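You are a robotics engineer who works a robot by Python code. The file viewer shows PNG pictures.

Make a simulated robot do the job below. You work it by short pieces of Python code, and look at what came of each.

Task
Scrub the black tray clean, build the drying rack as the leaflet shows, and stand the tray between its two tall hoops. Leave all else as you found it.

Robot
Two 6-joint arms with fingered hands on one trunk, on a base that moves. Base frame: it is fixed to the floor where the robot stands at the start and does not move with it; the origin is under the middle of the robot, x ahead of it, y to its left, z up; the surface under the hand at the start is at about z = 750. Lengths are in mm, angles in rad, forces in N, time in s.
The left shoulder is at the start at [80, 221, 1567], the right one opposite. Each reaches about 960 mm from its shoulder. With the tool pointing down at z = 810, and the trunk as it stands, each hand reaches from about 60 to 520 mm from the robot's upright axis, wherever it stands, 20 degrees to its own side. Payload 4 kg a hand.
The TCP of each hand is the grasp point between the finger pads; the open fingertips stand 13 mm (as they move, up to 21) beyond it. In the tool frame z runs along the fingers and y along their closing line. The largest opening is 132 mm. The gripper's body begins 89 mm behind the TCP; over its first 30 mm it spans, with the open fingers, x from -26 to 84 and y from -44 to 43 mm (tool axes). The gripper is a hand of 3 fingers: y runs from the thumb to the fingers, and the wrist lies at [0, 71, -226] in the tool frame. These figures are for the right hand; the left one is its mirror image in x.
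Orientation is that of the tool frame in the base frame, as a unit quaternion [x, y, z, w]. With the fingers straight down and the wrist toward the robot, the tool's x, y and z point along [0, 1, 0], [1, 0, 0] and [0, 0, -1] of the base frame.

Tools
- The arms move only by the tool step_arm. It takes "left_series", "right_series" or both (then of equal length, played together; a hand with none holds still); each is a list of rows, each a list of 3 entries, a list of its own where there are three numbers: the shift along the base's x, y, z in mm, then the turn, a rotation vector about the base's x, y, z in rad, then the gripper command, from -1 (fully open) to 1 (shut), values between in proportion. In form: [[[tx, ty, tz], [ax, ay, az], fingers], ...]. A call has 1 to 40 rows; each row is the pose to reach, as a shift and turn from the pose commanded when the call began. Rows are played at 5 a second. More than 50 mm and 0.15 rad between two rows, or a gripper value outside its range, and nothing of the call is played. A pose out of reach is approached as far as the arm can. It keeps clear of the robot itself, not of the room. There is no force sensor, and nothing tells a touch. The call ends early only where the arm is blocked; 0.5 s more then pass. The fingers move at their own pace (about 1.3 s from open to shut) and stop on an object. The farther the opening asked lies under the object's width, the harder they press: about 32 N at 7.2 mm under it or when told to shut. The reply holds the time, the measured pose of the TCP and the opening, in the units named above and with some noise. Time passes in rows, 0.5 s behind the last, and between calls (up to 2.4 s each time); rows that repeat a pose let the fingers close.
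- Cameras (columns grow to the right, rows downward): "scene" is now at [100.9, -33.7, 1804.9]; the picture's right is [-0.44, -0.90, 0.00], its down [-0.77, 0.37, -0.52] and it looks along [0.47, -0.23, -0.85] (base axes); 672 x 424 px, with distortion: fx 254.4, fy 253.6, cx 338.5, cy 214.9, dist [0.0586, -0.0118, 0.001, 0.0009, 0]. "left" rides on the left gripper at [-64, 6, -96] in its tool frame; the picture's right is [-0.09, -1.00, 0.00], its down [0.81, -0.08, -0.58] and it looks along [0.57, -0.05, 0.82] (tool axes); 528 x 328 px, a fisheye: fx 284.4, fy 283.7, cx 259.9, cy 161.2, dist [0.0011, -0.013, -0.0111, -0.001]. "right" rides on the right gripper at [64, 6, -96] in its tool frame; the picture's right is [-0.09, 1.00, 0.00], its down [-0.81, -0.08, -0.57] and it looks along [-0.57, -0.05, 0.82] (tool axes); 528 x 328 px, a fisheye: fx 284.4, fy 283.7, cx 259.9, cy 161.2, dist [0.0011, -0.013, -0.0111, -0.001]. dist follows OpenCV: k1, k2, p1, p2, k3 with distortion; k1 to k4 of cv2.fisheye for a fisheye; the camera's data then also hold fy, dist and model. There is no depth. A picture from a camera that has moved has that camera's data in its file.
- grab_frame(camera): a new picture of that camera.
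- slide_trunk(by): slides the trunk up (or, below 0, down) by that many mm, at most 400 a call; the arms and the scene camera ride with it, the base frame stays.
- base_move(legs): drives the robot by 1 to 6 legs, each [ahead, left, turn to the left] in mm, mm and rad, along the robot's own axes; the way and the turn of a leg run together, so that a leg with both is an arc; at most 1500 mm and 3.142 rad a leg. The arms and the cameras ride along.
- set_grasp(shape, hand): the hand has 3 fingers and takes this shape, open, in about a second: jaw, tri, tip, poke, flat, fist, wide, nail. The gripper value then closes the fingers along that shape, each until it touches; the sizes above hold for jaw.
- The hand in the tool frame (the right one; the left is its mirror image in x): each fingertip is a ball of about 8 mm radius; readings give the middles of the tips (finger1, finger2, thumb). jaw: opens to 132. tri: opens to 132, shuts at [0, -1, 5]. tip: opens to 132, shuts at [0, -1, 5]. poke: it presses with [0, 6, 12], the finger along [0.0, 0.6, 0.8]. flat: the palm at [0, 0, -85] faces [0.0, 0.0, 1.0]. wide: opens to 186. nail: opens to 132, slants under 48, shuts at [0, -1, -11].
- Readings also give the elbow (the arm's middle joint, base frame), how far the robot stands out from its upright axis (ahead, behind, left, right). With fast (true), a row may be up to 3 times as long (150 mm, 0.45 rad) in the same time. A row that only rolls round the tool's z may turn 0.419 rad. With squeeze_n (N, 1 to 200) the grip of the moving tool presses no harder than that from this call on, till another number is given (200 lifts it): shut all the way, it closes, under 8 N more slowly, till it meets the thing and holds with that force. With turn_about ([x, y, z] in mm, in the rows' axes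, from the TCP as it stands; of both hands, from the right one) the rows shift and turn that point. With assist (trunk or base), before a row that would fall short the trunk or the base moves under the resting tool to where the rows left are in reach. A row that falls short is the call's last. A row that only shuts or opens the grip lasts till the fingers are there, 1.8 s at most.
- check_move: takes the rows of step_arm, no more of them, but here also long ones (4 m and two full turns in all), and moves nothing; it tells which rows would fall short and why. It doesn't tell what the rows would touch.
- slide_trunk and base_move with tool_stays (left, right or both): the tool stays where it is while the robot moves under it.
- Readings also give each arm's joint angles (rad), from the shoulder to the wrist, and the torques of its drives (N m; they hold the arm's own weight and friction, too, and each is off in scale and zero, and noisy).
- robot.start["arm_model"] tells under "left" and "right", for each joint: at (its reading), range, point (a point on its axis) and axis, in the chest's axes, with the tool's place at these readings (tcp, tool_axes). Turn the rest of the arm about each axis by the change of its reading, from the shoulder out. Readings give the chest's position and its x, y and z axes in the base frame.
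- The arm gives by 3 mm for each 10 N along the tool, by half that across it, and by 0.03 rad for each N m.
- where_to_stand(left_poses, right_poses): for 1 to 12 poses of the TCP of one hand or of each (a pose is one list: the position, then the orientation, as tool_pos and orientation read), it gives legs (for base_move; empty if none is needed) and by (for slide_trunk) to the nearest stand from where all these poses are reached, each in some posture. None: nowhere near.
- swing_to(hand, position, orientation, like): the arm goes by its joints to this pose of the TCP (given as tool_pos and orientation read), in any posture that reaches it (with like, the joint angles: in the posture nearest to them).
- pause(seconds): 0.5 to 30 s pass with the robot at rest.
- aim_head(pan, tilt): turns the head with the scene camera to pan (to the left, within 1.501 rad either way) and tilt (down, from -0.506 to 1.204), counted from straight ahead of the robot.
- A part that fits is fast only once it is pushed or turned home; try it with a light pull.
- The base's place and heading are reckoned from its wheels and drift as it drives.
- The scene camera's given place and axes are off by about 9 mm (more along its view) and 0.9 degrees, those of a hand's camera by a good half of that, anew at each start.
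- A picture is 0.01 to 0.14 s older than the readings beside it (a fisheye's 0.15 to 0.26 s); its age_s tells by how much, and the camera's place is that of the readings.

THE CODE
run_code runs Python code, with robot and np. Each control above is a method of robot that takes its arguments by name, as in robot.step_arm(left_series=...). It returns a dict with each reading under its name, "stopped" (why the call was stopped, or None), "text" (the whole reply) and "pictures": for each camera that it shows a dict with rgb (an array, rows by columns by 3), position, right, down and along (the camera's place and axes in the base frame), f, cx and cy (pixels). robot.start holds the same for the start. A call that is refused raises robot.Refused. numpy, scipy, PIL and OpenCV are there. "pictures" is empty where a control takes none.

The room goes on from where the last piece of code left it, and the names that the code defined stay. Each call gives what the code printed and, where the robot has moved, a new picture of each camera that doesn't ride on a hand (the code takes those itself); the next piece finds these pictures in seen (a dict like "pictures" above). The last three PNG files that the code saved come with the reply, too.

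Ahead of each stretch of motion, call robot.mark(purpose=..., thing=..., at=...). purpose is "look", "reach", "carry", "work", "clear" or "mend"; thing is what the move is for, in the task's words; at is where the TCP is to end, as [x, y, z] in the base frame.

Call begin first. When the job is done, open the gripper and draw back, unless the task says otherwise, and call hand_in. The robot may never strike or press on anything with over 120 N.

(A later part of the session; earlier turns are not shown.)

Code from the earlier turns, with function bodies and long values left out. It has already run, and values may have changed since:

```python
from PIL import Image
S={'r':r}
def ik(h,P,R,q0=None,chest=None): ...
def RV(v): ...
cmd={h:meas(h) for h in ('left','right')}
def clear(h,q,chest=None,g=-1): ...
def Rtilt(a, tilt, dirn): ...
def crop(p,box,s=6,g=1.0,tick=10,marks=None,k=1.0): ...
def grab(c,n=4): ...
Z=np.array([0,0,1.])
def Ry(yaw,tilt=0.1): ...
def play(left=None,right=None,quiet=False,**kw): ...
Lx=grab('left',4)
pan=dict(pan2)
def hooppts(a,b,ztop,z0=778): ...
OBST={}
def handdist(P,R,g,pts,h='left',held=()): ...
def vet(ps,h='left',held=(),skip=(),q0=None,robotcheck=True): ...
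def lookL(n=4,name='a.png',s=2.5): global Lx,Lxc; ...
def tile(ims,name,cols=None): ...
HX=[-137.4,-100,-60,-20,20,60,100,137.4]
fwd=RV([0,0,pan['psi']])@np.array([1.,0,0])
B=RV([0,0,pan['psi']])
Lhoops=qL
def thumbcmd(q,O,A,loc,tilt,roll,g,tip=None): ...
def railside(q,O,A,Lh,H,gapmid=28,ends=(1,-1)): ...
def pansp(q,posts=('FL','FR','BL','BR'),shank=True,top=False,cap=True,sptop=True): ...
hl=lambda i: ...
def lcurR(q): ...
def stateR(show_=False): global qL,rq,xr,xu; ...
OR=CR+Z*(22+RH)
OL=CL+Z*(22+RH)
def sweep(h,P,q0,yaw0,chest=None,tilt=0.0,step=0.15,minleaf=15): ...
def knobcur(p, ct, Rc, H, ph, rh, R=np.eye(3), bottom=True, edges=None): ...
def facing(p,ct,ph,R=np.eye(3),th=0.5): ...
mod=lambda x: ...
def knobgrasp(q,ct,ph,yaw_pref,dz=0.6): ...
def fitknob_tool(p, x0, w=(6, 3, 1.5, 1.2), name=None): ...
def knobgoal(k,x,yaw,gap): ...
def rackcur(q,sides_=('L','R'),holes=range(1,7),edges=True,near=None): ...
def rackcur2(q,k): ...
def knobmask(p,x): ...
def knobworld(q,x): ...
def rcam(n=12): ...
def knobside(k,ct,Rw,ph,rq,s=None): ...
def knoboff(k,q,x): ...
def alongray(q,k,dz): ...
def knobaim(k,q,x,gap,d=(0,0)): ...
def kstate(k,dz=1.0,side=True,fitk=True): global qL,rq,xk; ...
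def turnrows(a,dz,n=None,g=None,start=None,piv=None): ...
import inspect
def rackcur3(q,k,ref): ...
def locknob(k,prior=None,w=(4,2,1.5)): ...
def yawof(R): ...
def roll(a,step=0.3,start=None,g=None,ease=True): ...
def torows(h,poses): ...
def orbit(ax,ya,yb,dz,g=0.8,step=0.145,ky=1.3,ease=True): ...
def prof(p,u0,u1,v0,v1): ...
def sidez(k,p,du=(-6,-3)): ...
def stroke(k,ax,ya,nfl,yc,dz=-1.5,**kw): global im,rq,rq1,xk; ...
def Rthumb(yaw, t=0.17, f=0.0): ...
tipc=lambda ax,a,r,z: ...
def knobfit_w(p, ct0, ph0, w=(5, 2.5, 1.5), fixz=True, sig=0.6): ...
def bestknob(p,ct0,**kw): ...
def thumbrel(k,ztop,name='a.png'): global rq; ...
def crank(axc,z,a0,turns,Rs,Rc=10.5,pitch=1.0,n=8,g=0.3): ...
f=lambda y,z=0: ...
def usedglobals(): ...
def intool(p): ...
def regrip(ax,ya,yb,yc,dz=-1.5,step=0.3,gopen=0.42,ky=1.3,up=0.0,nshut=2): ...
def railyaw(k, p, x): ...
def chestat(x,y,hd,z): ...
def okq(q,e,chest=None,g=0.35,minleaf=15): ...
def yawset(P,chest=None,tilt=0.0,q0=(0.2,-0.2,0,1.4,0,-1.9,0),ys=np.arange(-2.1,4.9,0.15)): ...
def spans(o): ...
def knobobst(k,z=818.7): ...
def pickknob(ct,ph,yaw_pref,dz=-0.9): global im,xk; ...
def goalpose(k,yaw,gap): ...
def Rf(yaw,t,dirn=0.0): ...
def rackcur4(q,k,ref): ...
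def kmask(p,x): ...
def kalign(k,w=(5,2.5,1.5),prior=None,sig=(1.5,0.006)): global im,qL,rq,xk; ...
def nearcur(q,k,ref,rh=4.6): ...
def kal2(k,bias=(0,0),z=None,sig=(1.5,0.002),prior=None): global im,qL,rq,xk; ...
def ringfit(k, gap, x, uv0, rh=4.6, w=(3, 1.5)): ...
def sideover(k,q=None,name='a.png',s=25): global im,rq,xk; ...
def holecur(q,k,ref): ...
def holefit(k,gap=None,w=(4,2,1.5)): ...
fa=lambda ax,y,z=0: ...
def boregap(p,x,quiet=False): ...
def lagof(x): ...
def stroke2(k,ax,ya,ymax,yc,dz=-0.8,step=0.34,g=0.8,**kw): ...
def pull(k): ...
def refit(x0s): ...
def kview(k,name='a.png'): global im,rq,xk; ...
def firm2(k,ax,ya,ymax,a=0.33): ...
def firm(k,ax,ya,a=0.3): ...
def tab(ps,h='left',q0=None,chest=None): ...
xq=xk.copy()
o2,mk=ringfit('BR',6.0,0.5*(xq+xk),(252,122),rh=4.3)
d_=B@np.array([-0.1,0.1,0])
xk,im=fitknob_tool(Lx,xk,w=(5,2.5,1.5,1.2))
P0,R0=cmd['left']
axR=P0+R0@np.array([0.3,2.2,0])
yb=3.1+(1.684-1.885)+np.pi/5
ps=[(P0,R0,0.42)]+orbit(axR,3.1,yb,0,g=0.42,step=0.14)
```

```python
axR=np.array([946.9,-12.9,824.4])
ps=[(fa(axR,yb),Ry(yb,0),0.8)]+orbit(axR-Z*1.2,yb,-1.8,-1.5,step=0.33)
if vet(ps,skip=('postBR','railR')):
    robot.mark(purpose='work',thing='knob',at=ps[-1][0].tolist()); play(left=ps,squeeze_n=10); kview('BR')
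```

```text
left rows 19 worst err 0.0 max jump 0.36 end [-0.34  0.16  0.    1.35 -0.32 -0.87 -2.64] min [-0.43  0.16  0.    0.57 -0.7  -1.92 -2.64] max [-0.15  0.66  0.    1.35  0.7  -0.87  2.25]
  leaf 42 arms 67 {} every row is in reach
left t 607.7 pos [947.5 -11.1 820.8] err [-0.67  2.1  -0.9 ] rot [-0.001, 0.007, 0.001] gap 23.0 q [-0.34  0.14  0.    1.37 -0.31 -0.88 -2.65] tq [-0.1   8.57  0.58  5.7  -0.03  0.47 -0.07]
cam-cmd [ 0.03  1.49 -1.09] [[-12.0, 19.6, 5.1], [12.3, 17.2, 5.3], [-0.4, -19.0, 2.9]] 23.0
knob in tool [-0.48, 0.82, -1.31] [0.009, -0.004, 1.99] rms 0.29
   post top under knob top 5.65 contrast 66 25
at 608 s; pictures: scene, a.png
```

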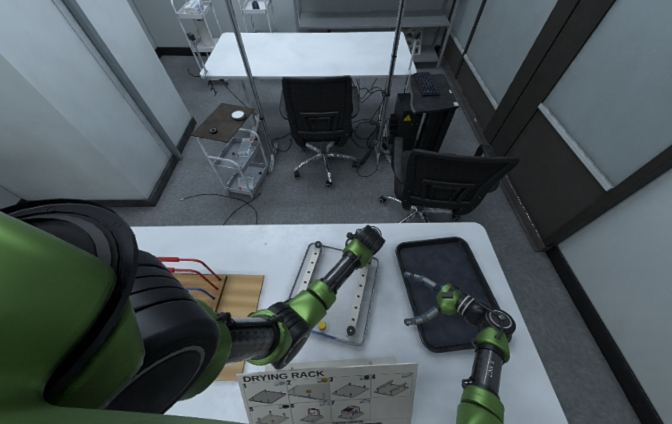

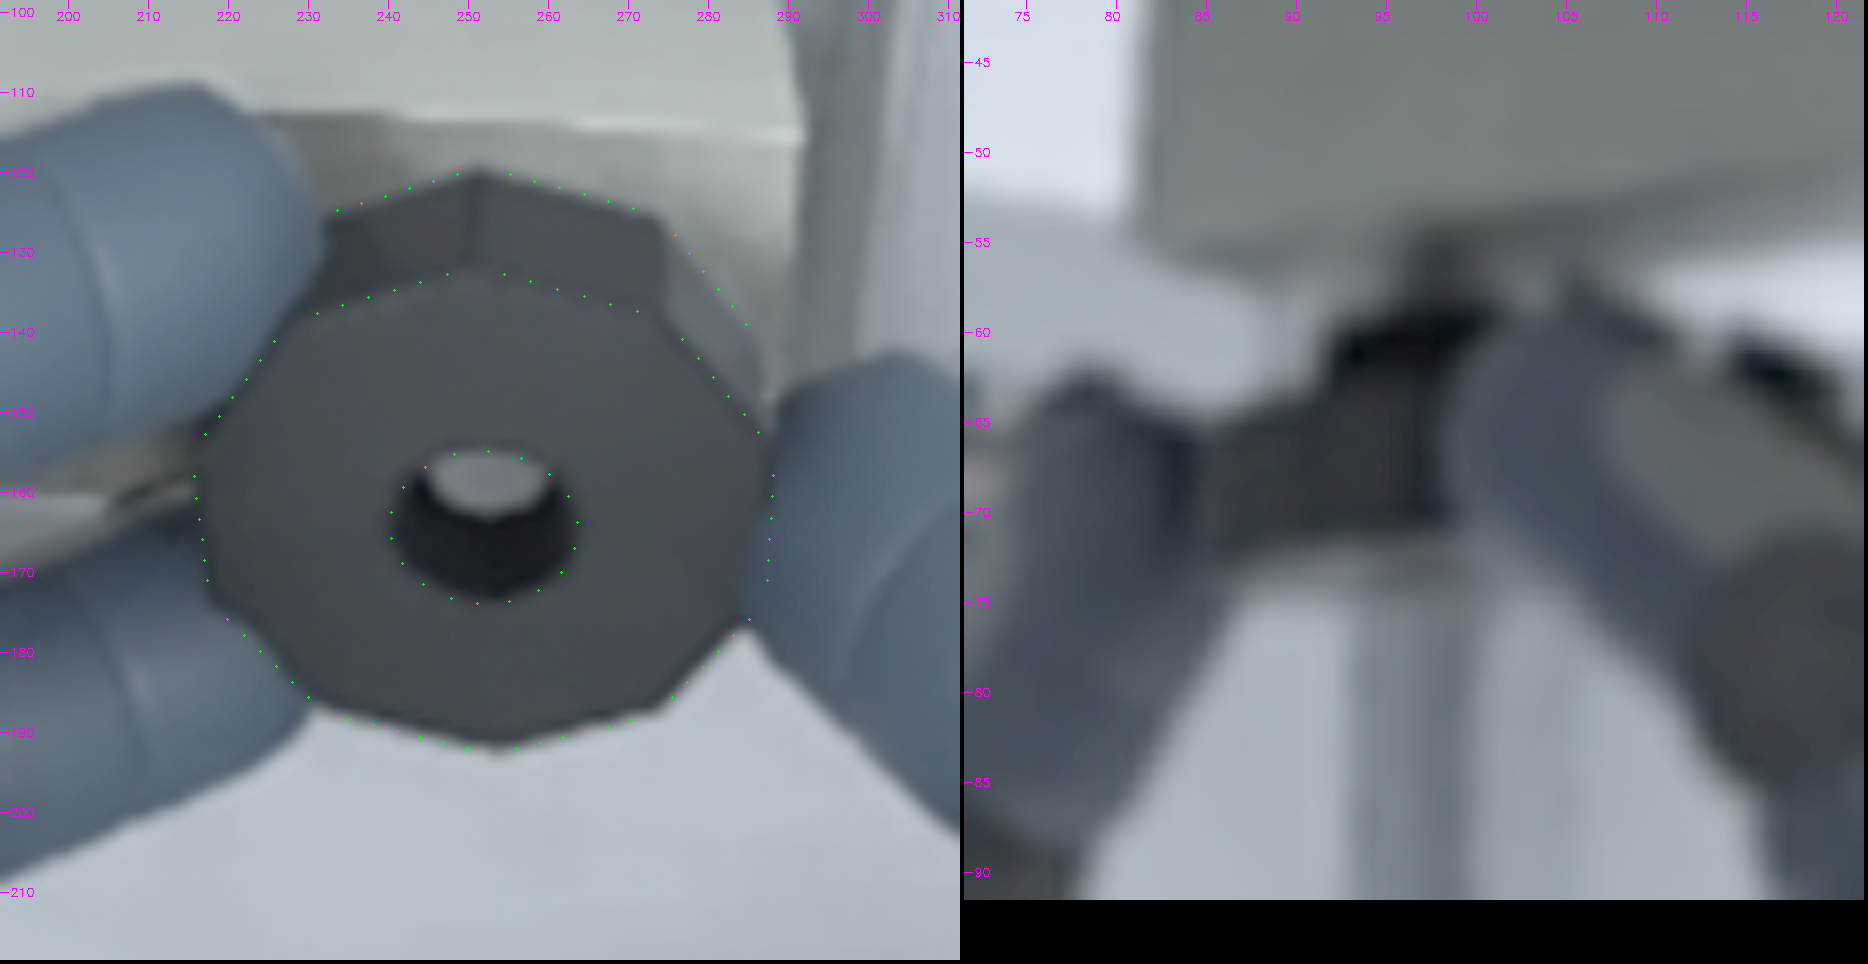

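```python
axR=np.array([946.8,-13.0,823.1])
for i in range(3):
    d=stroke2('BR',axR-Z*0.9*i,-1.8,4.0,-1.8,dz=-0.6)
    if d is not None and d<2.4: break
```

```text
stroke 3.96 -> -1.8 rows 38 leaf 39
   t 617.0 [947.2, -11.3, 820.7] [-0.2, 10.29, 0.54, 6.84, -0.13, 0.96, 0.0]
cam-cmd [ 1.62  2.02 -2.26] [[-11.0, 17.1, 4.5], [11.6, 18.4, 4.2], [-0.4, -19.0, 2.9]] 23.5
knob in tool [0.37, 0.26, 0.1] [-0.03, 0.01, 1.878] rms 0.26
   post top under knob top 4.8 contrast 66 25
stroke 3.85 -> -1.8 rows 38 leaf 39
   t 627.1 [947.1, -10.6, 819.8] [0.04, 7.67, 0.64, 5.33, -0.03, 0.02, -0.12]
cam-cmd [-0.39  2.61 -2.32] [[-11.0, 17.1, 4.5], [12.3, 17.0, 4.1], [-0.3, -18.6, 3.9]] 20.7
knob in tool [0.69, 0.24, 1.1] [-0.001, 0.012, 1.897] rms 0.27
   post top under knob top 3.63 contrast 71 24
stroke 3.87 -> -1.8 rows 38 leaf 39
   t 637.2 [947.1, -10.8, 819.0] [-0.59, 8.37, 0.62, 5.67, 0.15, 0.3, -0.02]
cam-cmd [ 0.3   2.19 -2.18] [[-12.1, 17.6, 5.5], [11.5, 16.7, 4.3], [0.4, -18.9, 3.0]] 22.6
knob in tool [0.25, -0.16, 0.65] [-0.003, 0.015, 1.951] rms 0.3
   post top under knob top 2.53 contrast 86 25
at 637 s; pictures: scene, a.png
```

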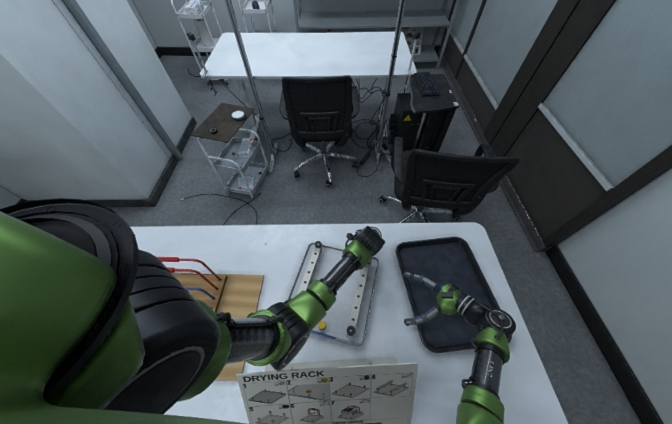

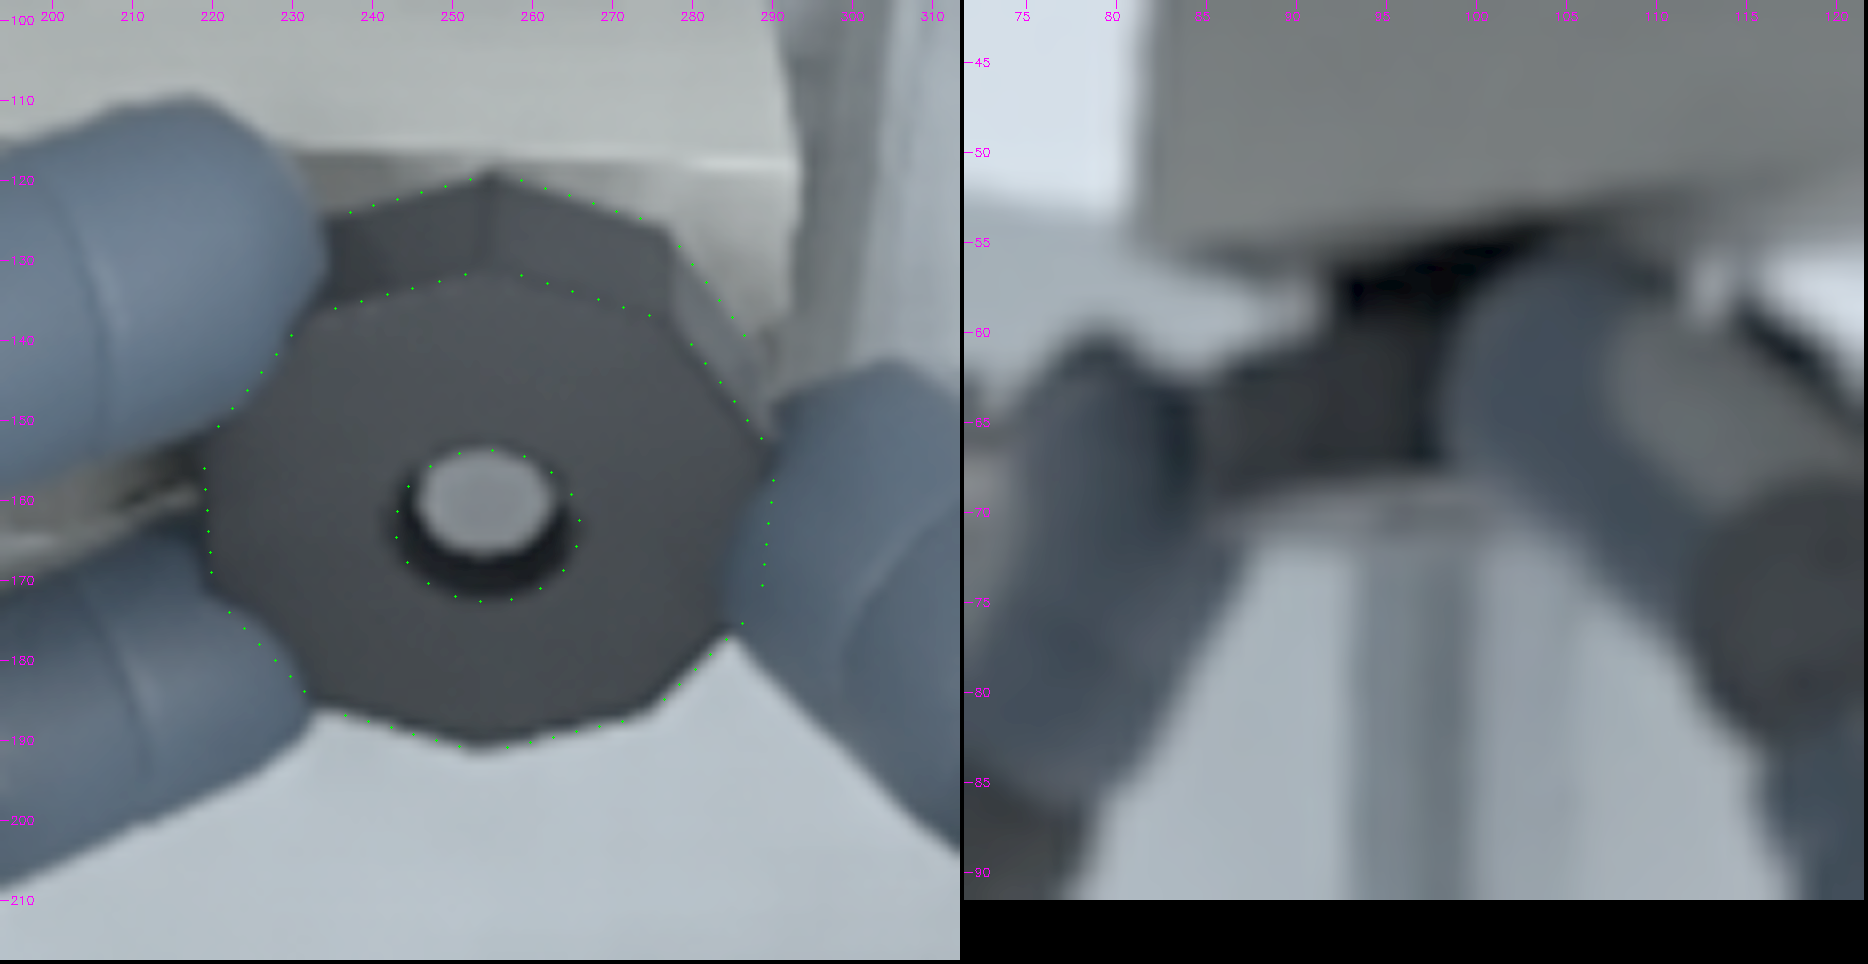

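```python
axR=np.array([946.9,-12.9,820.4]); d=stroke2('BR',axR,-1.8,4.0,-0.5,dz=-0.2); print('lag',lagof(xk))
lag=firm('BR',axR-Z*0.2,-0.5)
```

```text
stroke 3.92 -> -0.5 rows 34 leaf 39
   t 646.5 [946.9, -8.1, 818.7] [-1.64, 10.49, 0.55, 4.14, 0.08, -0.67, -0.51]
cam-cmd [-0.32  3.6  -1.7 ] [[-12.1, 17.6, 5.5], [11.5, 16.7, 4.3], [0.2, -18.0, 4.6]] 20.8
knob in tool [-0.04, 0.76, 0.62] [0.055, -0.018, 2.249] rms 0.32
   post top under knob top 1.75 contrast 140 44
lag -0.2639202349346872
left t 647.9 pos [948.7  -9.  817.4] err [ 0.87  2.99 -2.8 ] rot [0.002, 0.004, 0.012] gap 21.0 q [-0.43  0.31  0.    1.14 -0.7  -1.42 -1.56] tq [-2.75  9.34  0.54  4.97  0.34 -0.61 -0.6 ]
cam-cmd [ 0.99  1.95 -3.1 ] [[-11.3, 17.3, 5.7], [11.8, 15.6, 3.7], [0.0, -18.4, 3.3]] 21.0
knob in tool [-0.3, 0.96, 0.01] [0.041, -0.022, 2.265] rms 0.29
   post top under knob top 1.48 contrast 103 36
hand turned 0.3 knob lagged 0.016
at 648 s; pictures: scene, a.png
```

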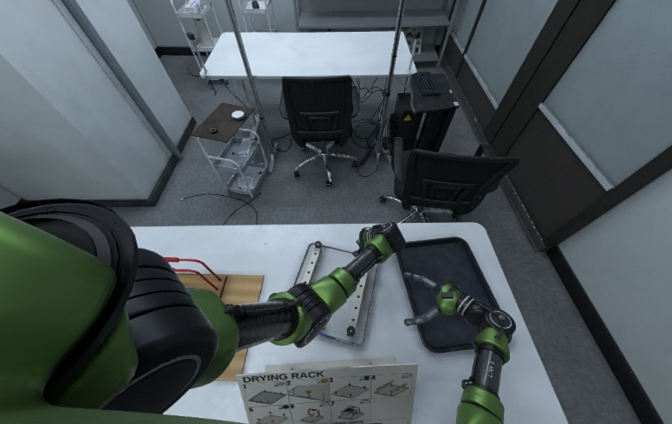

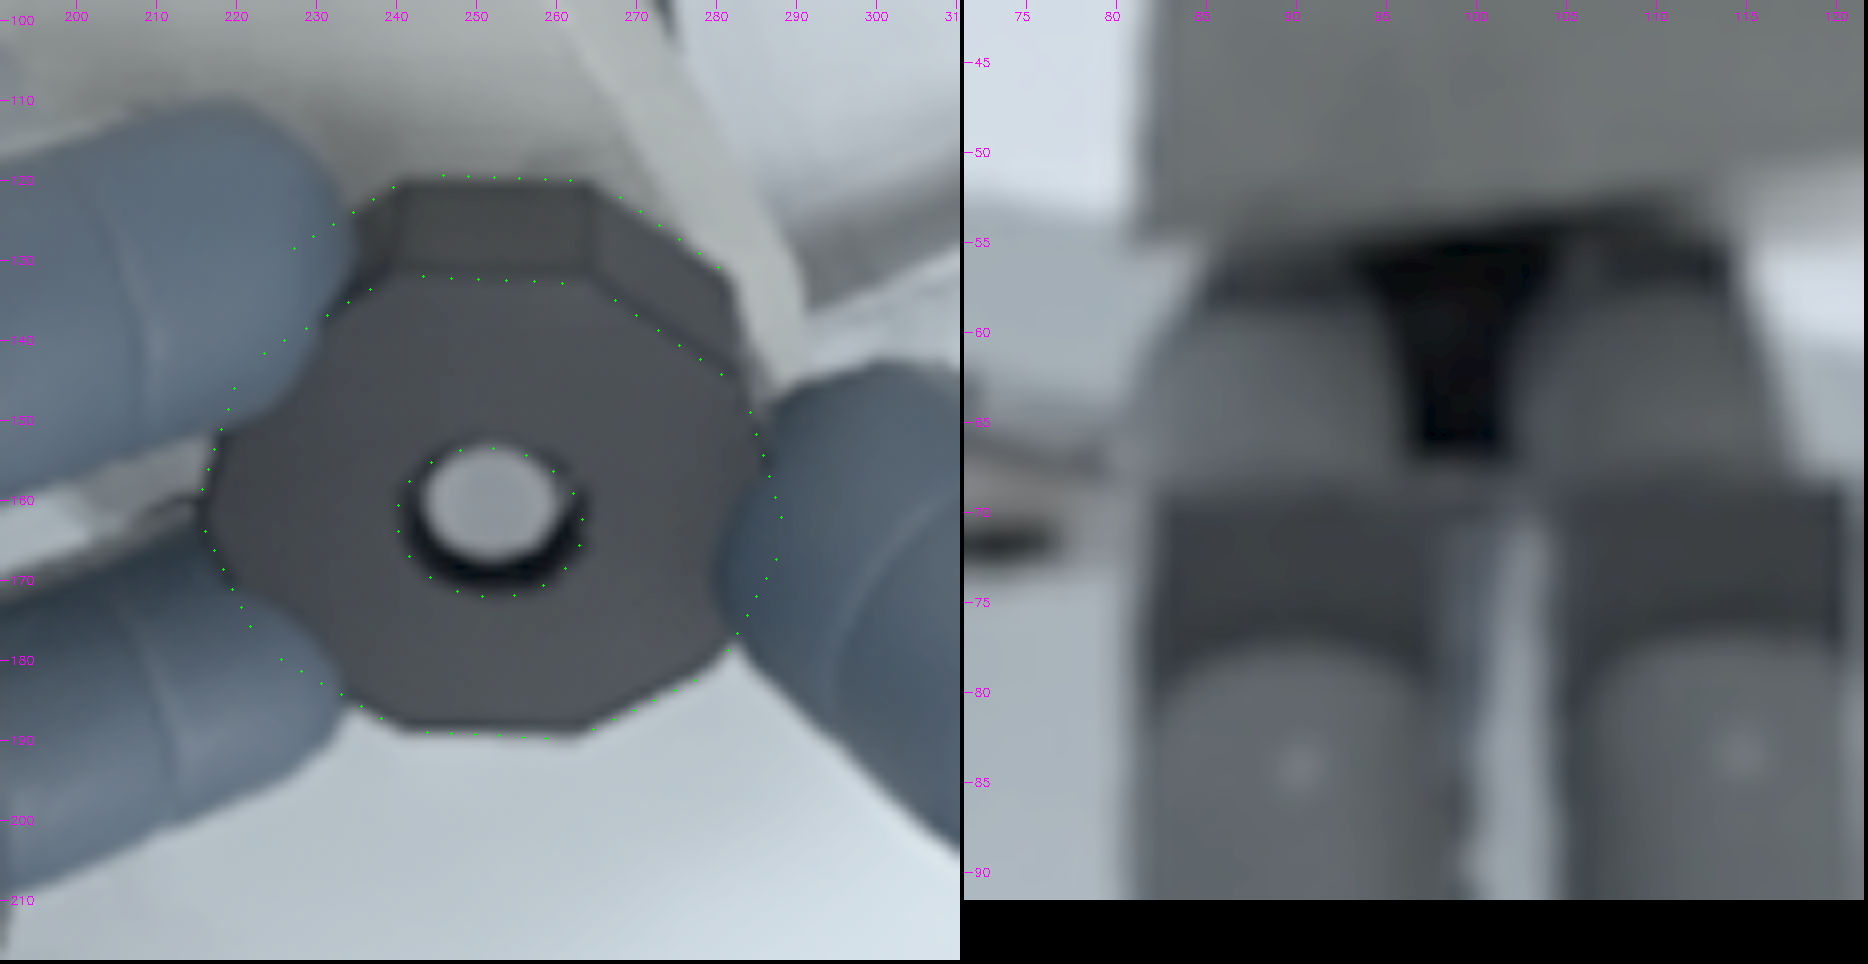

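```python
ya=-0.8
for i in range(2):
    lag=firm('BR',axR,ya,0.3); ya-=0.3
    if lag>0.2: break
q_,mk=railyaw('BR',Lx,xk)
```

```text
left t 649.2 pos [948.1 -10.  818.2] err [ 0.04  2.31 -2.2 ] rot [-0.006, 0.001, 0.021] gap 21.6 q [-0.42  0.24  0.    1.23 -0.67 -1.24 -1.82] tq [-1.38  7.78  0.59  4.88  0.08 -0.82 -0.65]
cam-cmd [ 1.46  1.53 -2.78] [[-10.8, 17.7, 5.1], [11.1, 14.5, 4.4], [0.0, -18.4, 3.3]] 21.6
knob in tool [-1.3, 0.93, -0.24] [-0.014, -0.01, 2.355] rms 0.3
   post top under knob top 1.75 contrast 92 24
hand turned 0.3 knob lagged 0.089
left t 650.5 pos [948.5 -14.4 818.8] err [ 0.32 -1.72 -1.6 ] rot [-0.007, 0.004, 0.009] gap 20.2 q [-0.4   0.2   0.    1.3  -0.57 -1.06 -2.12] tq [ 1.94  5.68  0.56  4.63 -2.02 -1.72 -0.96]
cam-cmd [ 0.47 -3.43 -3.39] [[-11.9, 18.5, 5.8], [12.2, 10.2, 2.4], [0.7, -16.6, 2.9]] 20.2
knob in tool [-5.14, 0.29, -0.67] [-0.025, -0.023, 2.681] rms 0.25
   post top under knob top 1.56 contrast 104 25
hand turned 0.3 knob lagged 0.326
knob phase on rack 0.032 rack turned -0.0003 shift [ 0.9  1.7 -0.8]
at 651 s; pictures: scene, a.png
```

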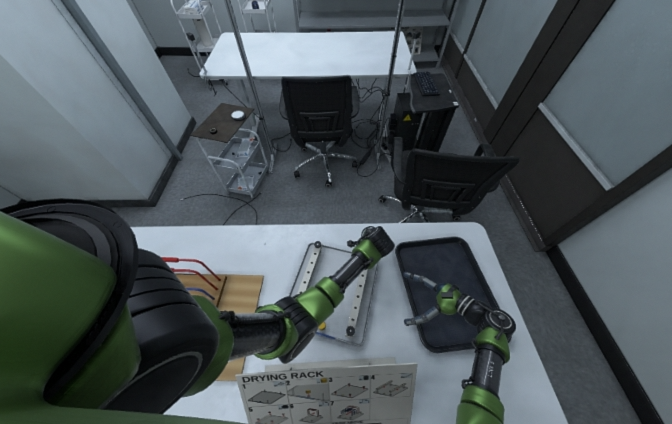

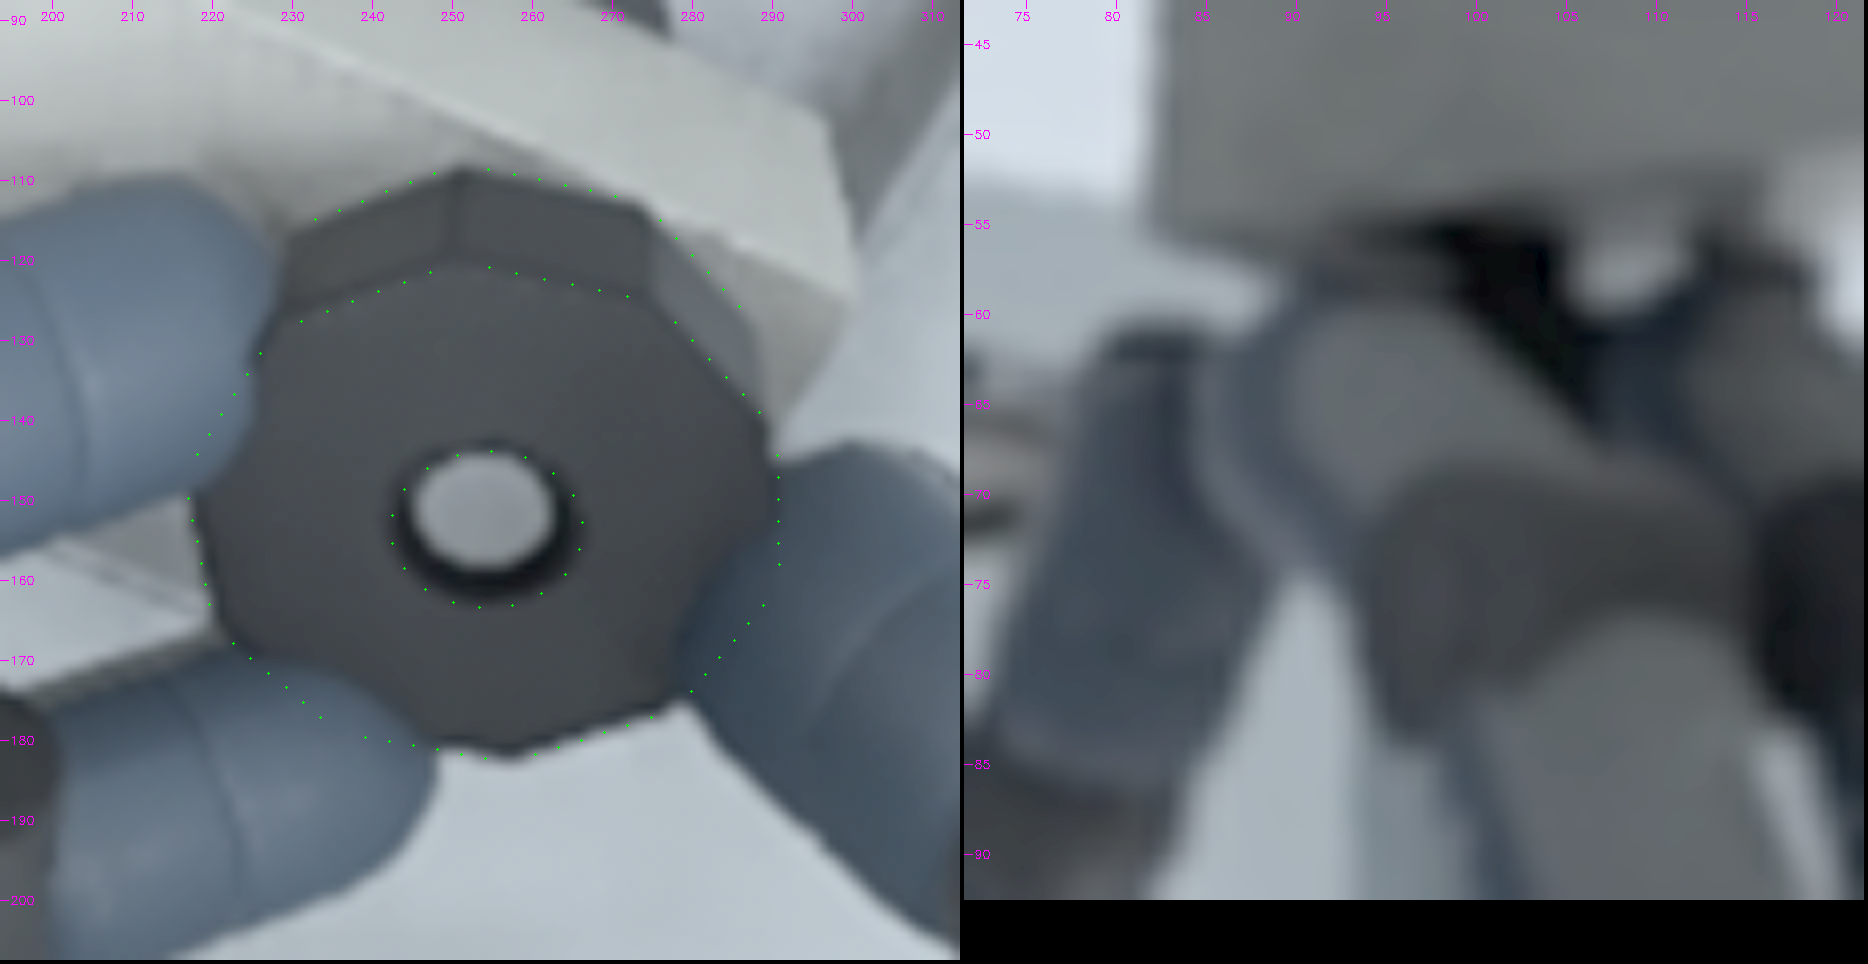

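```python
P0,R0=cmd['left']; Rb=RV(Z*0.3)@R0; z0=S['r']['left_tool_pos'][2]
robot.mark(purpose='work',thing='knob',at=(P0+Z*4).tolist()); play(left=[(P0+Z*1,RV(Z*0.14)@R0,0.95),(P0+Z*4,RV(Z*0.28)@R0,0.95)],quiet=True); print('hand rose',round(S['r']['left_tool_pos'][2]-z0,1),'of 4'); xk[5]-=0.25; d=kview('BR',name='b.png')
Image.fromarray(crop(Lhoops,(0,0,528,328),3.6,.85,20)).save('a.png'); print(Lhoops['position'],Lhoops['along'])
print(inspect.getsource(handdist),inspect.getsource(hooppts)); print({k:(np.round(v.min(0)),np.round(v.max(0))) for k,v in OBST.items() if k.startswith('hoop')})
```

```text
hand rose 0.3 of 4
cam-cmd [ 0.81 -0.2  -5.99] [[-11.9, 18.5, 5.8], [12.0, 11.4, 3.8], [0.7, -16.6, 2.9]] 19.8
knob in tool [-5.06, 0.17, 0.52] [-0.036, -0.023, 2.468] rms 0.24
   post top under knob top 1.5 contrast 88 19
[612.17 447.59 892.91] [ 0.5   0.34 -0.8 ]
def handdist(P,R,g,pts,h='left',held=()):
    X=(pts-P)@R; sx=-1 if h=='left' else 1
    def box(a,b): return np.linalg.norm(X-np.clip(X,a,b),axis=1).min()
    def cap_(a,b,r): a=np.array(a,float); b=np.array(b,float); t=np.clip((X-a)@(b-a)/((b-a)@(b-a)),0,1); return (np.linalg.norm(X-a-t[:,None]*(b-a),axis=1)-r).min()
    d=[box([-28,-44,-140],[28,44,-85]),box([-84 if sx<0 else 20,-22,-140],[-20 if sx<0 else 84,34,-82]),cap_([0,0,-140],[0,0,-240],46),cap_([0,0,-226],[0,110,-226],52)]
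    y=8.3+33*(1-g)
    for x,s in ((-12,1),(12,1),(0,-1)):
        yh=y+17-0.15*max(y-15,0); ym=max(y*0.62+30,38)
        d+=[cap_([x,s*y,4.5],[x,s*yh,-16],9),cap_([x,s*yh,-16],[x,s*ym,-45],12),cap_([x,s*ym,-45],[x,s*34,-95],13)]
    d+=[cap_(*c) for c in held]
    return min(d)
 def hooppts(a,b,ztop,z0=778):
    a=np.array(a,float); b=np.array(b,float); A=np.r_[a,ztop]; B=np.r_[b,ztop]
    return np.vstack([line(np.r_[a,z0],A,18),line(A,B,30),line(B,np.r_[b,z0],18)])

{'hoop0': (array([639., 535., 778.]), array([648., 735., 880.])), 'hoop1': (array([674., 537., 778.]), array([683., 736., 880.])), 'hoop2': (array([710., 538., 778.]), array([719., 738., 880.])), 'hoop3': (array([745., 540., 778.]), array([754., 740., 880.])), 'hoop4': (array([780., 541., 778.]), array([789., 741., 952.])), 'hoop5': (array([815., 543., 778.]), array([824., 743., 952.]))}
at 652 s; pictures: scene, b.png, a.png
```

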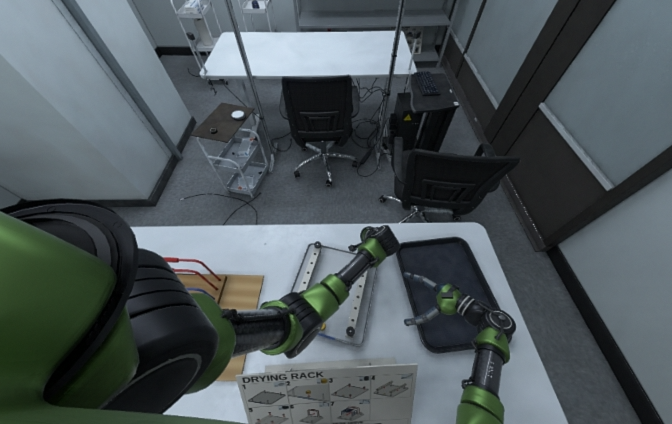

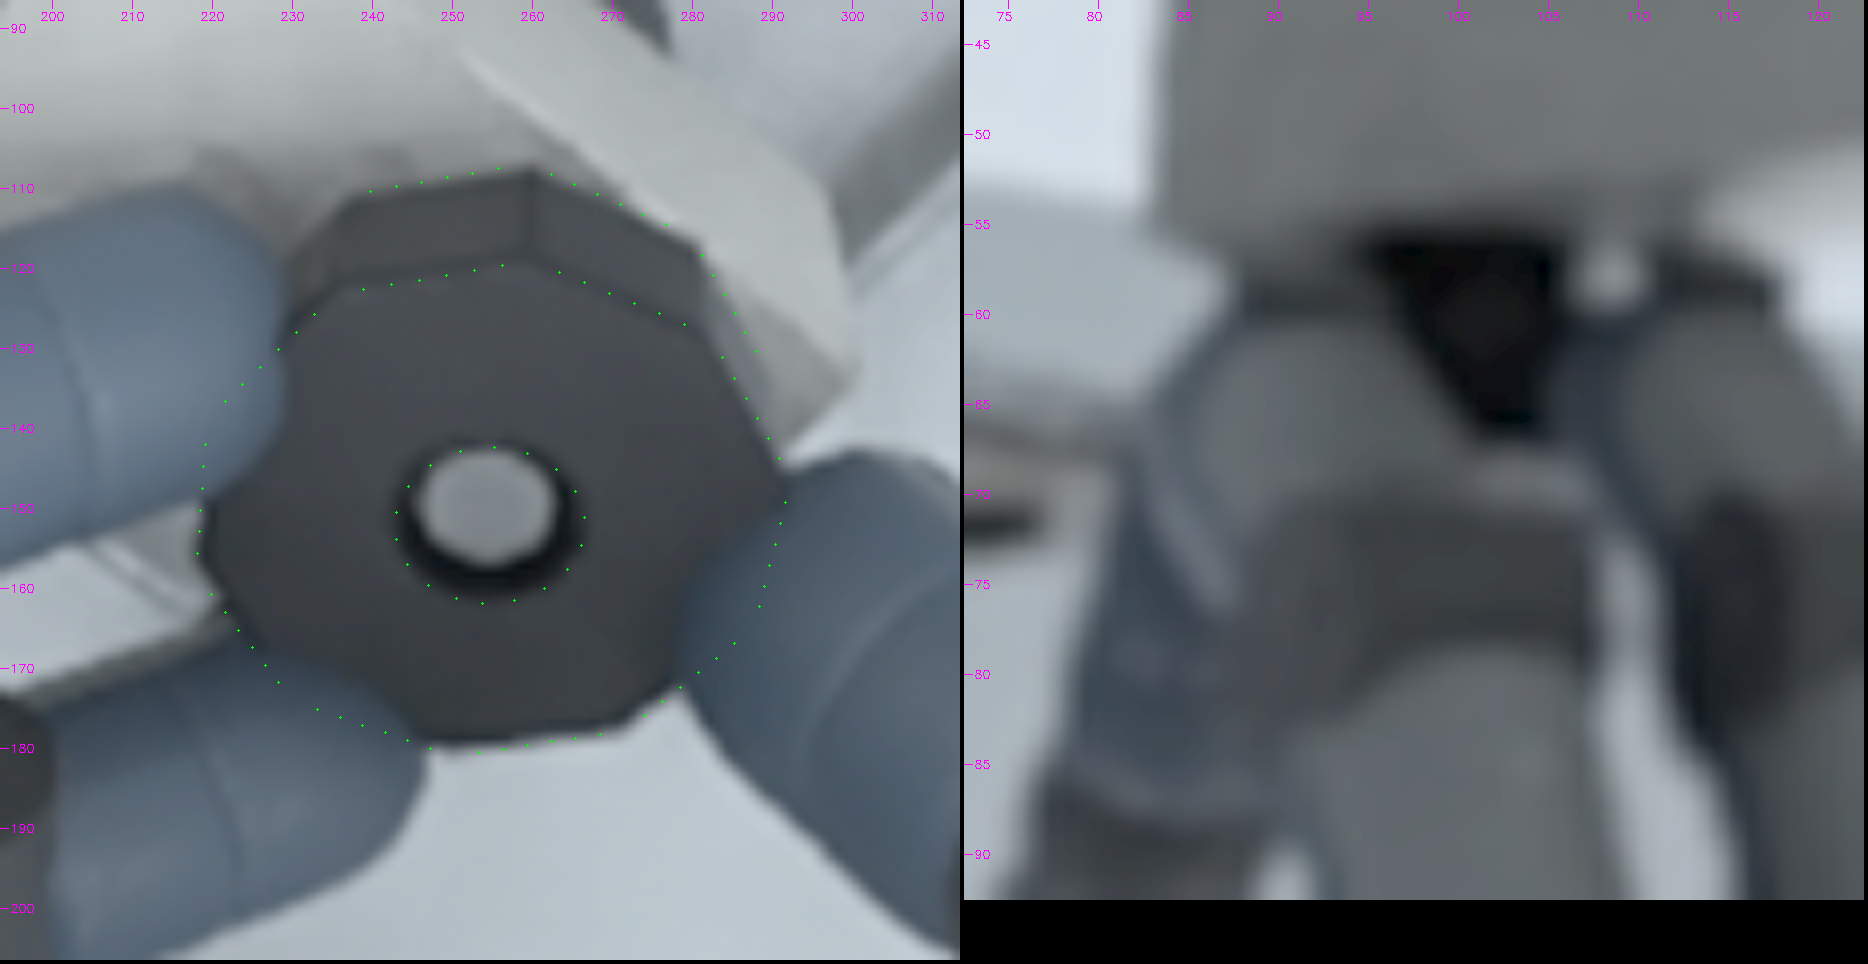

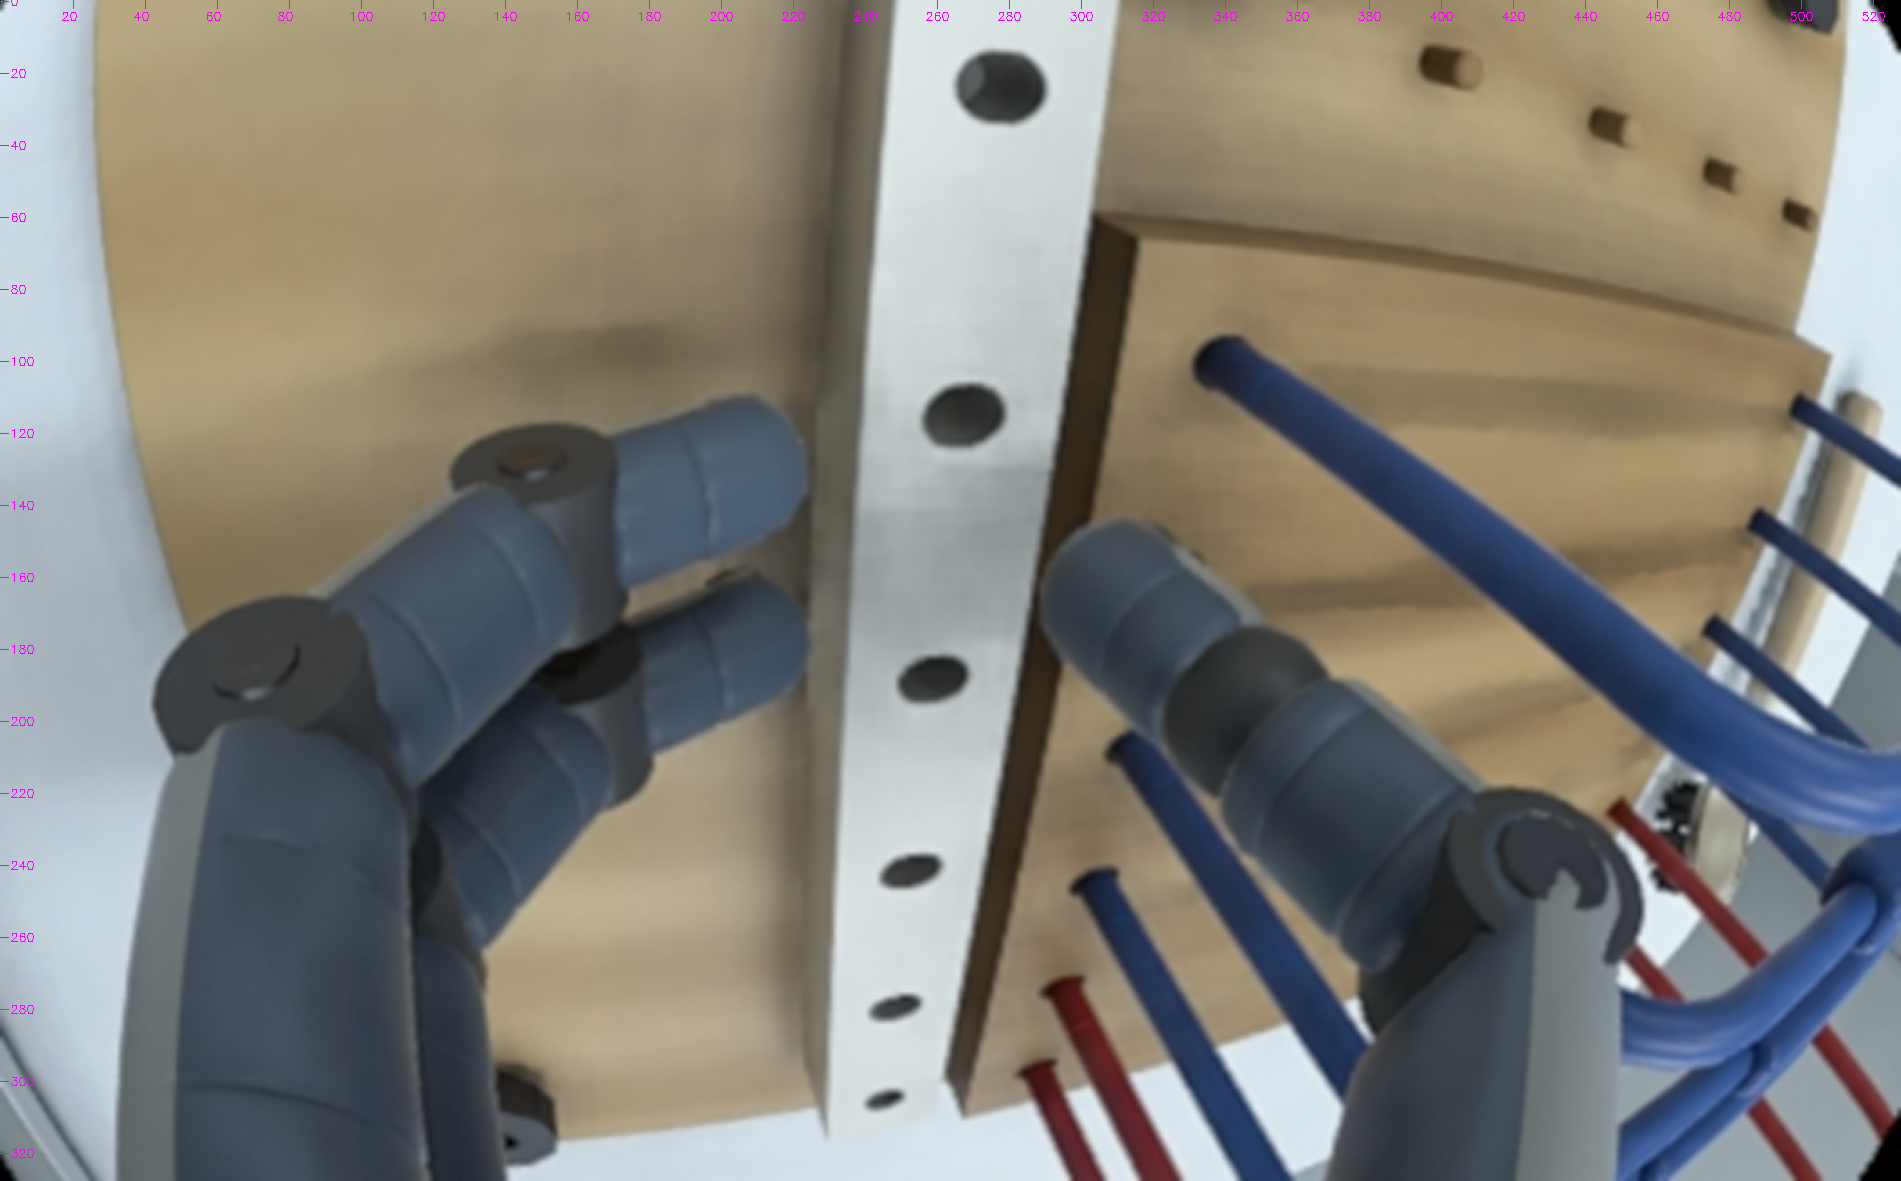

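```python
OBST['postBR']=knobobst('BR')
hb=0.045; hr=pan['hd'] if 'hd' in pan else -0.193; print(pan)
fb_=np.array([np.cos(hb),np.sin(hb),0]); lb_=np.array([-np.sin(hb),np.cos(hb),0])
def blockmid(i): return np.array([648.,535,0])+fb_*35.3*i+lb_*100+Z*(876 if i<4 else 948)
def rackmid(j,i): return 0.5*(OL+OR)+fwd*HX[j]+Z*((876 if i<4 else 948)-779)
def Rh(hd,t): return Rtilt(hd,t,hd)
for zc in (1580,1530,1472):
    ch=chestat(388.3,58.4,-0.263,zc)
    for t in (0.3,0.45,0.6):
        o=[]
        for i,j in ((4,6),(5,5),(0,4),(3,1)):
            for P,hd,q0 in ((blockmid(i)+Z*25,hb,(1.2,0,0,1.4,-0.6,-1.5,-1)),(rackmid(j,i)+Z*20,-0.193,(0,0,0,1.6,0,-1.8,0))):
                q,e=ik('left',P,Rh(hd,t),q0,ch); o.append('%4.0f q2%5.2f q6%5.2f L%3d'%(e,q[1],q[5],clear('left',q,ch,0.7)['leaf']))
        print(zc,t,' | '.join(o))
sc=grab('scene',8); rq=rcam(8)
tile([crop(sc,(120,230,280,340),6,.8,10),crop(rq,(220,40,380,150),6,.7,10)],'a.png',2)
```

```text
{'cx': np.float64(696.2283738626381), 'cy': np.float64(138.06726820380885), 'psi': np.float64(-0.19318265308933644), 'z0': np.float64(758.4053125375126), 'w': np.float64(99.88115101648627), 'L': np.float64(274.7087379613842), 'h': 58.5, 's': np.float64(-0.035274294601910006), 'hs': np.float64(6.309143196334606), 'b': np.float64(-26.359499601677165), 'Lb': np.float64(54.88719028123322), 'zb': np.float64(9.84372860397787), 'tb': 2.3, 'rp': np.float64(3.9257347924348256), 'rs': np.float64(7.7785494012461935), 'zt': 45.9}
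1580 0.3    0 q2 0.24 q6-1.87 L162 |   22 q2 0.10 q6-2.00 L139 |    0 q2 0.31 q6-1.86 L179 |   25 q2-0.02 q6-2.00 L129 |    0 q2 0.07 q6-1.61 L126 |    0 q2-0.05 q6-1.93 L114 |    0 q2 0.21 q6-1.65 L155 |    0 q2-0.36 q6-1.89 L 89
1580 0.45    0 q2 0.18 q6-1.78 L149 |    0 q2 0.06 q6-1.98 L134 |    0 q2 0.24 q6-1.77 L162 |    0 q2-0.05 q6-1.99 L128 |    0 q2 0.05 q6-1.54 L121 |    0 q2-0.14 q6-1.78 L101 |    0 q2 0.16 q6-1.57 L144 |    0 q2-0.44 q6-1.71 L 74
1580 0.6    0 q2 0.14 q6-1.69 L141 |    0 q2-0.03 q6-1.82 L128 |    0 q2 0.19 q6-1.68 L150 |    0 q2-0.14 q6-1.82 L123 |    0 q2 0.03 q6-1.47 L116 |    0 q2-0.23 q6-1.60 L 93 |    0 q2 0.12 q6-1.47 L133 |    0 q2-0.52 q6-1.51 L 59
1530 0.3    1 q2 0.24 q6-2.00 L116 |   47 q2 0.04 q6-2.00 L 82 |    0 q2 0.31 q6-2.00 L134 |   48 q2-0.08 q6-2.00 L 78 |    0 q2 0.06 q6-1.75 L 82 |   14 q2-0.10 q6-2.00 L 72 |    0 q2 0.19 q6-1.80 L102 |    5 q2-0.39 q6-2.00 L 70
1530 0.45    0 q2 0.19 q6-1.92 L103 |   21 q2 0.01 q6-2.00 L 80 |    0 q2 0.24 q6-1.92 L116 |   22 q2-0.10 q6-2.00 L 79 |    0 q2 0.03 q6-1.68 L 79 |    0 q2-0.15 q6-1.92 L 70 |    0 q2 0.14 q6-1.72 L 92 |    0 q2-0.46 q6-1.85 L 74
1530 0.6    0 q2 0.14 q6-1.83 L 92 |    0 q2-0.02 q6-1.97 L 79 |    0 q2 0.19 q6-1.82 L102 |    0 q2-0.12 q6-1.97 L 80 |    0 q2 0.01 q6-1.62 L 75 |    0 q2-0.24 q6-1.75 L 61 |    0 q2 0.10 q6-1.63 L 86 |    0 q2-0.55 q6-1.64 L 59
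1472 0.3   31 q2 0.20 q6-2.00 L 53 |   74 q2-0.02 q6-2.00 L 21 |   31 q2 0.26 q6-2.00 L 72 |   74 q2-0.13 q6-2.00 L 26 |    0 q2 0.06 q6-1.91 L 24 |   41 q2-0.17 q6-2.00 L 20 |    0 q2 0.19 q6-1.96 L 49 |   28 q2-0.46 q6-2.00 L 40
1472 0.45   15 q2 0.18 q6-2.00 L 47 |   47 q2-0.03 q6-2.00 L 20 |   15 q2 0.24 q6-2.00 L 64 |   48 q2-0.14 q6-2.00 L 27 |    0 q2 0.03 q6-1.85 L 23 |   15 q2-0.19 q6-2.00 L 22 |    0 q2 0.14 q6-1.88 L 36 |    2 q2-0.47 q6-2.00 L 43
1472 0.6    0 q2 0.17 q6-1.99 L 43 |   21 q2-0.04 q6-2.00 L 20 |    0 q2 0.22 q6-1.98 L 56 |   21 q2-0.15 q6-2.00 L 28 |    0 q2 0.01 q6-1.78 L 22 |    0 q2-0.23 q6-1.92 L 25 |    0 q2 0.09 q6-1.79 L 28 |    0 q2-0.56 q6-1.81 L 58
at 652 s; pictures: a.png
```

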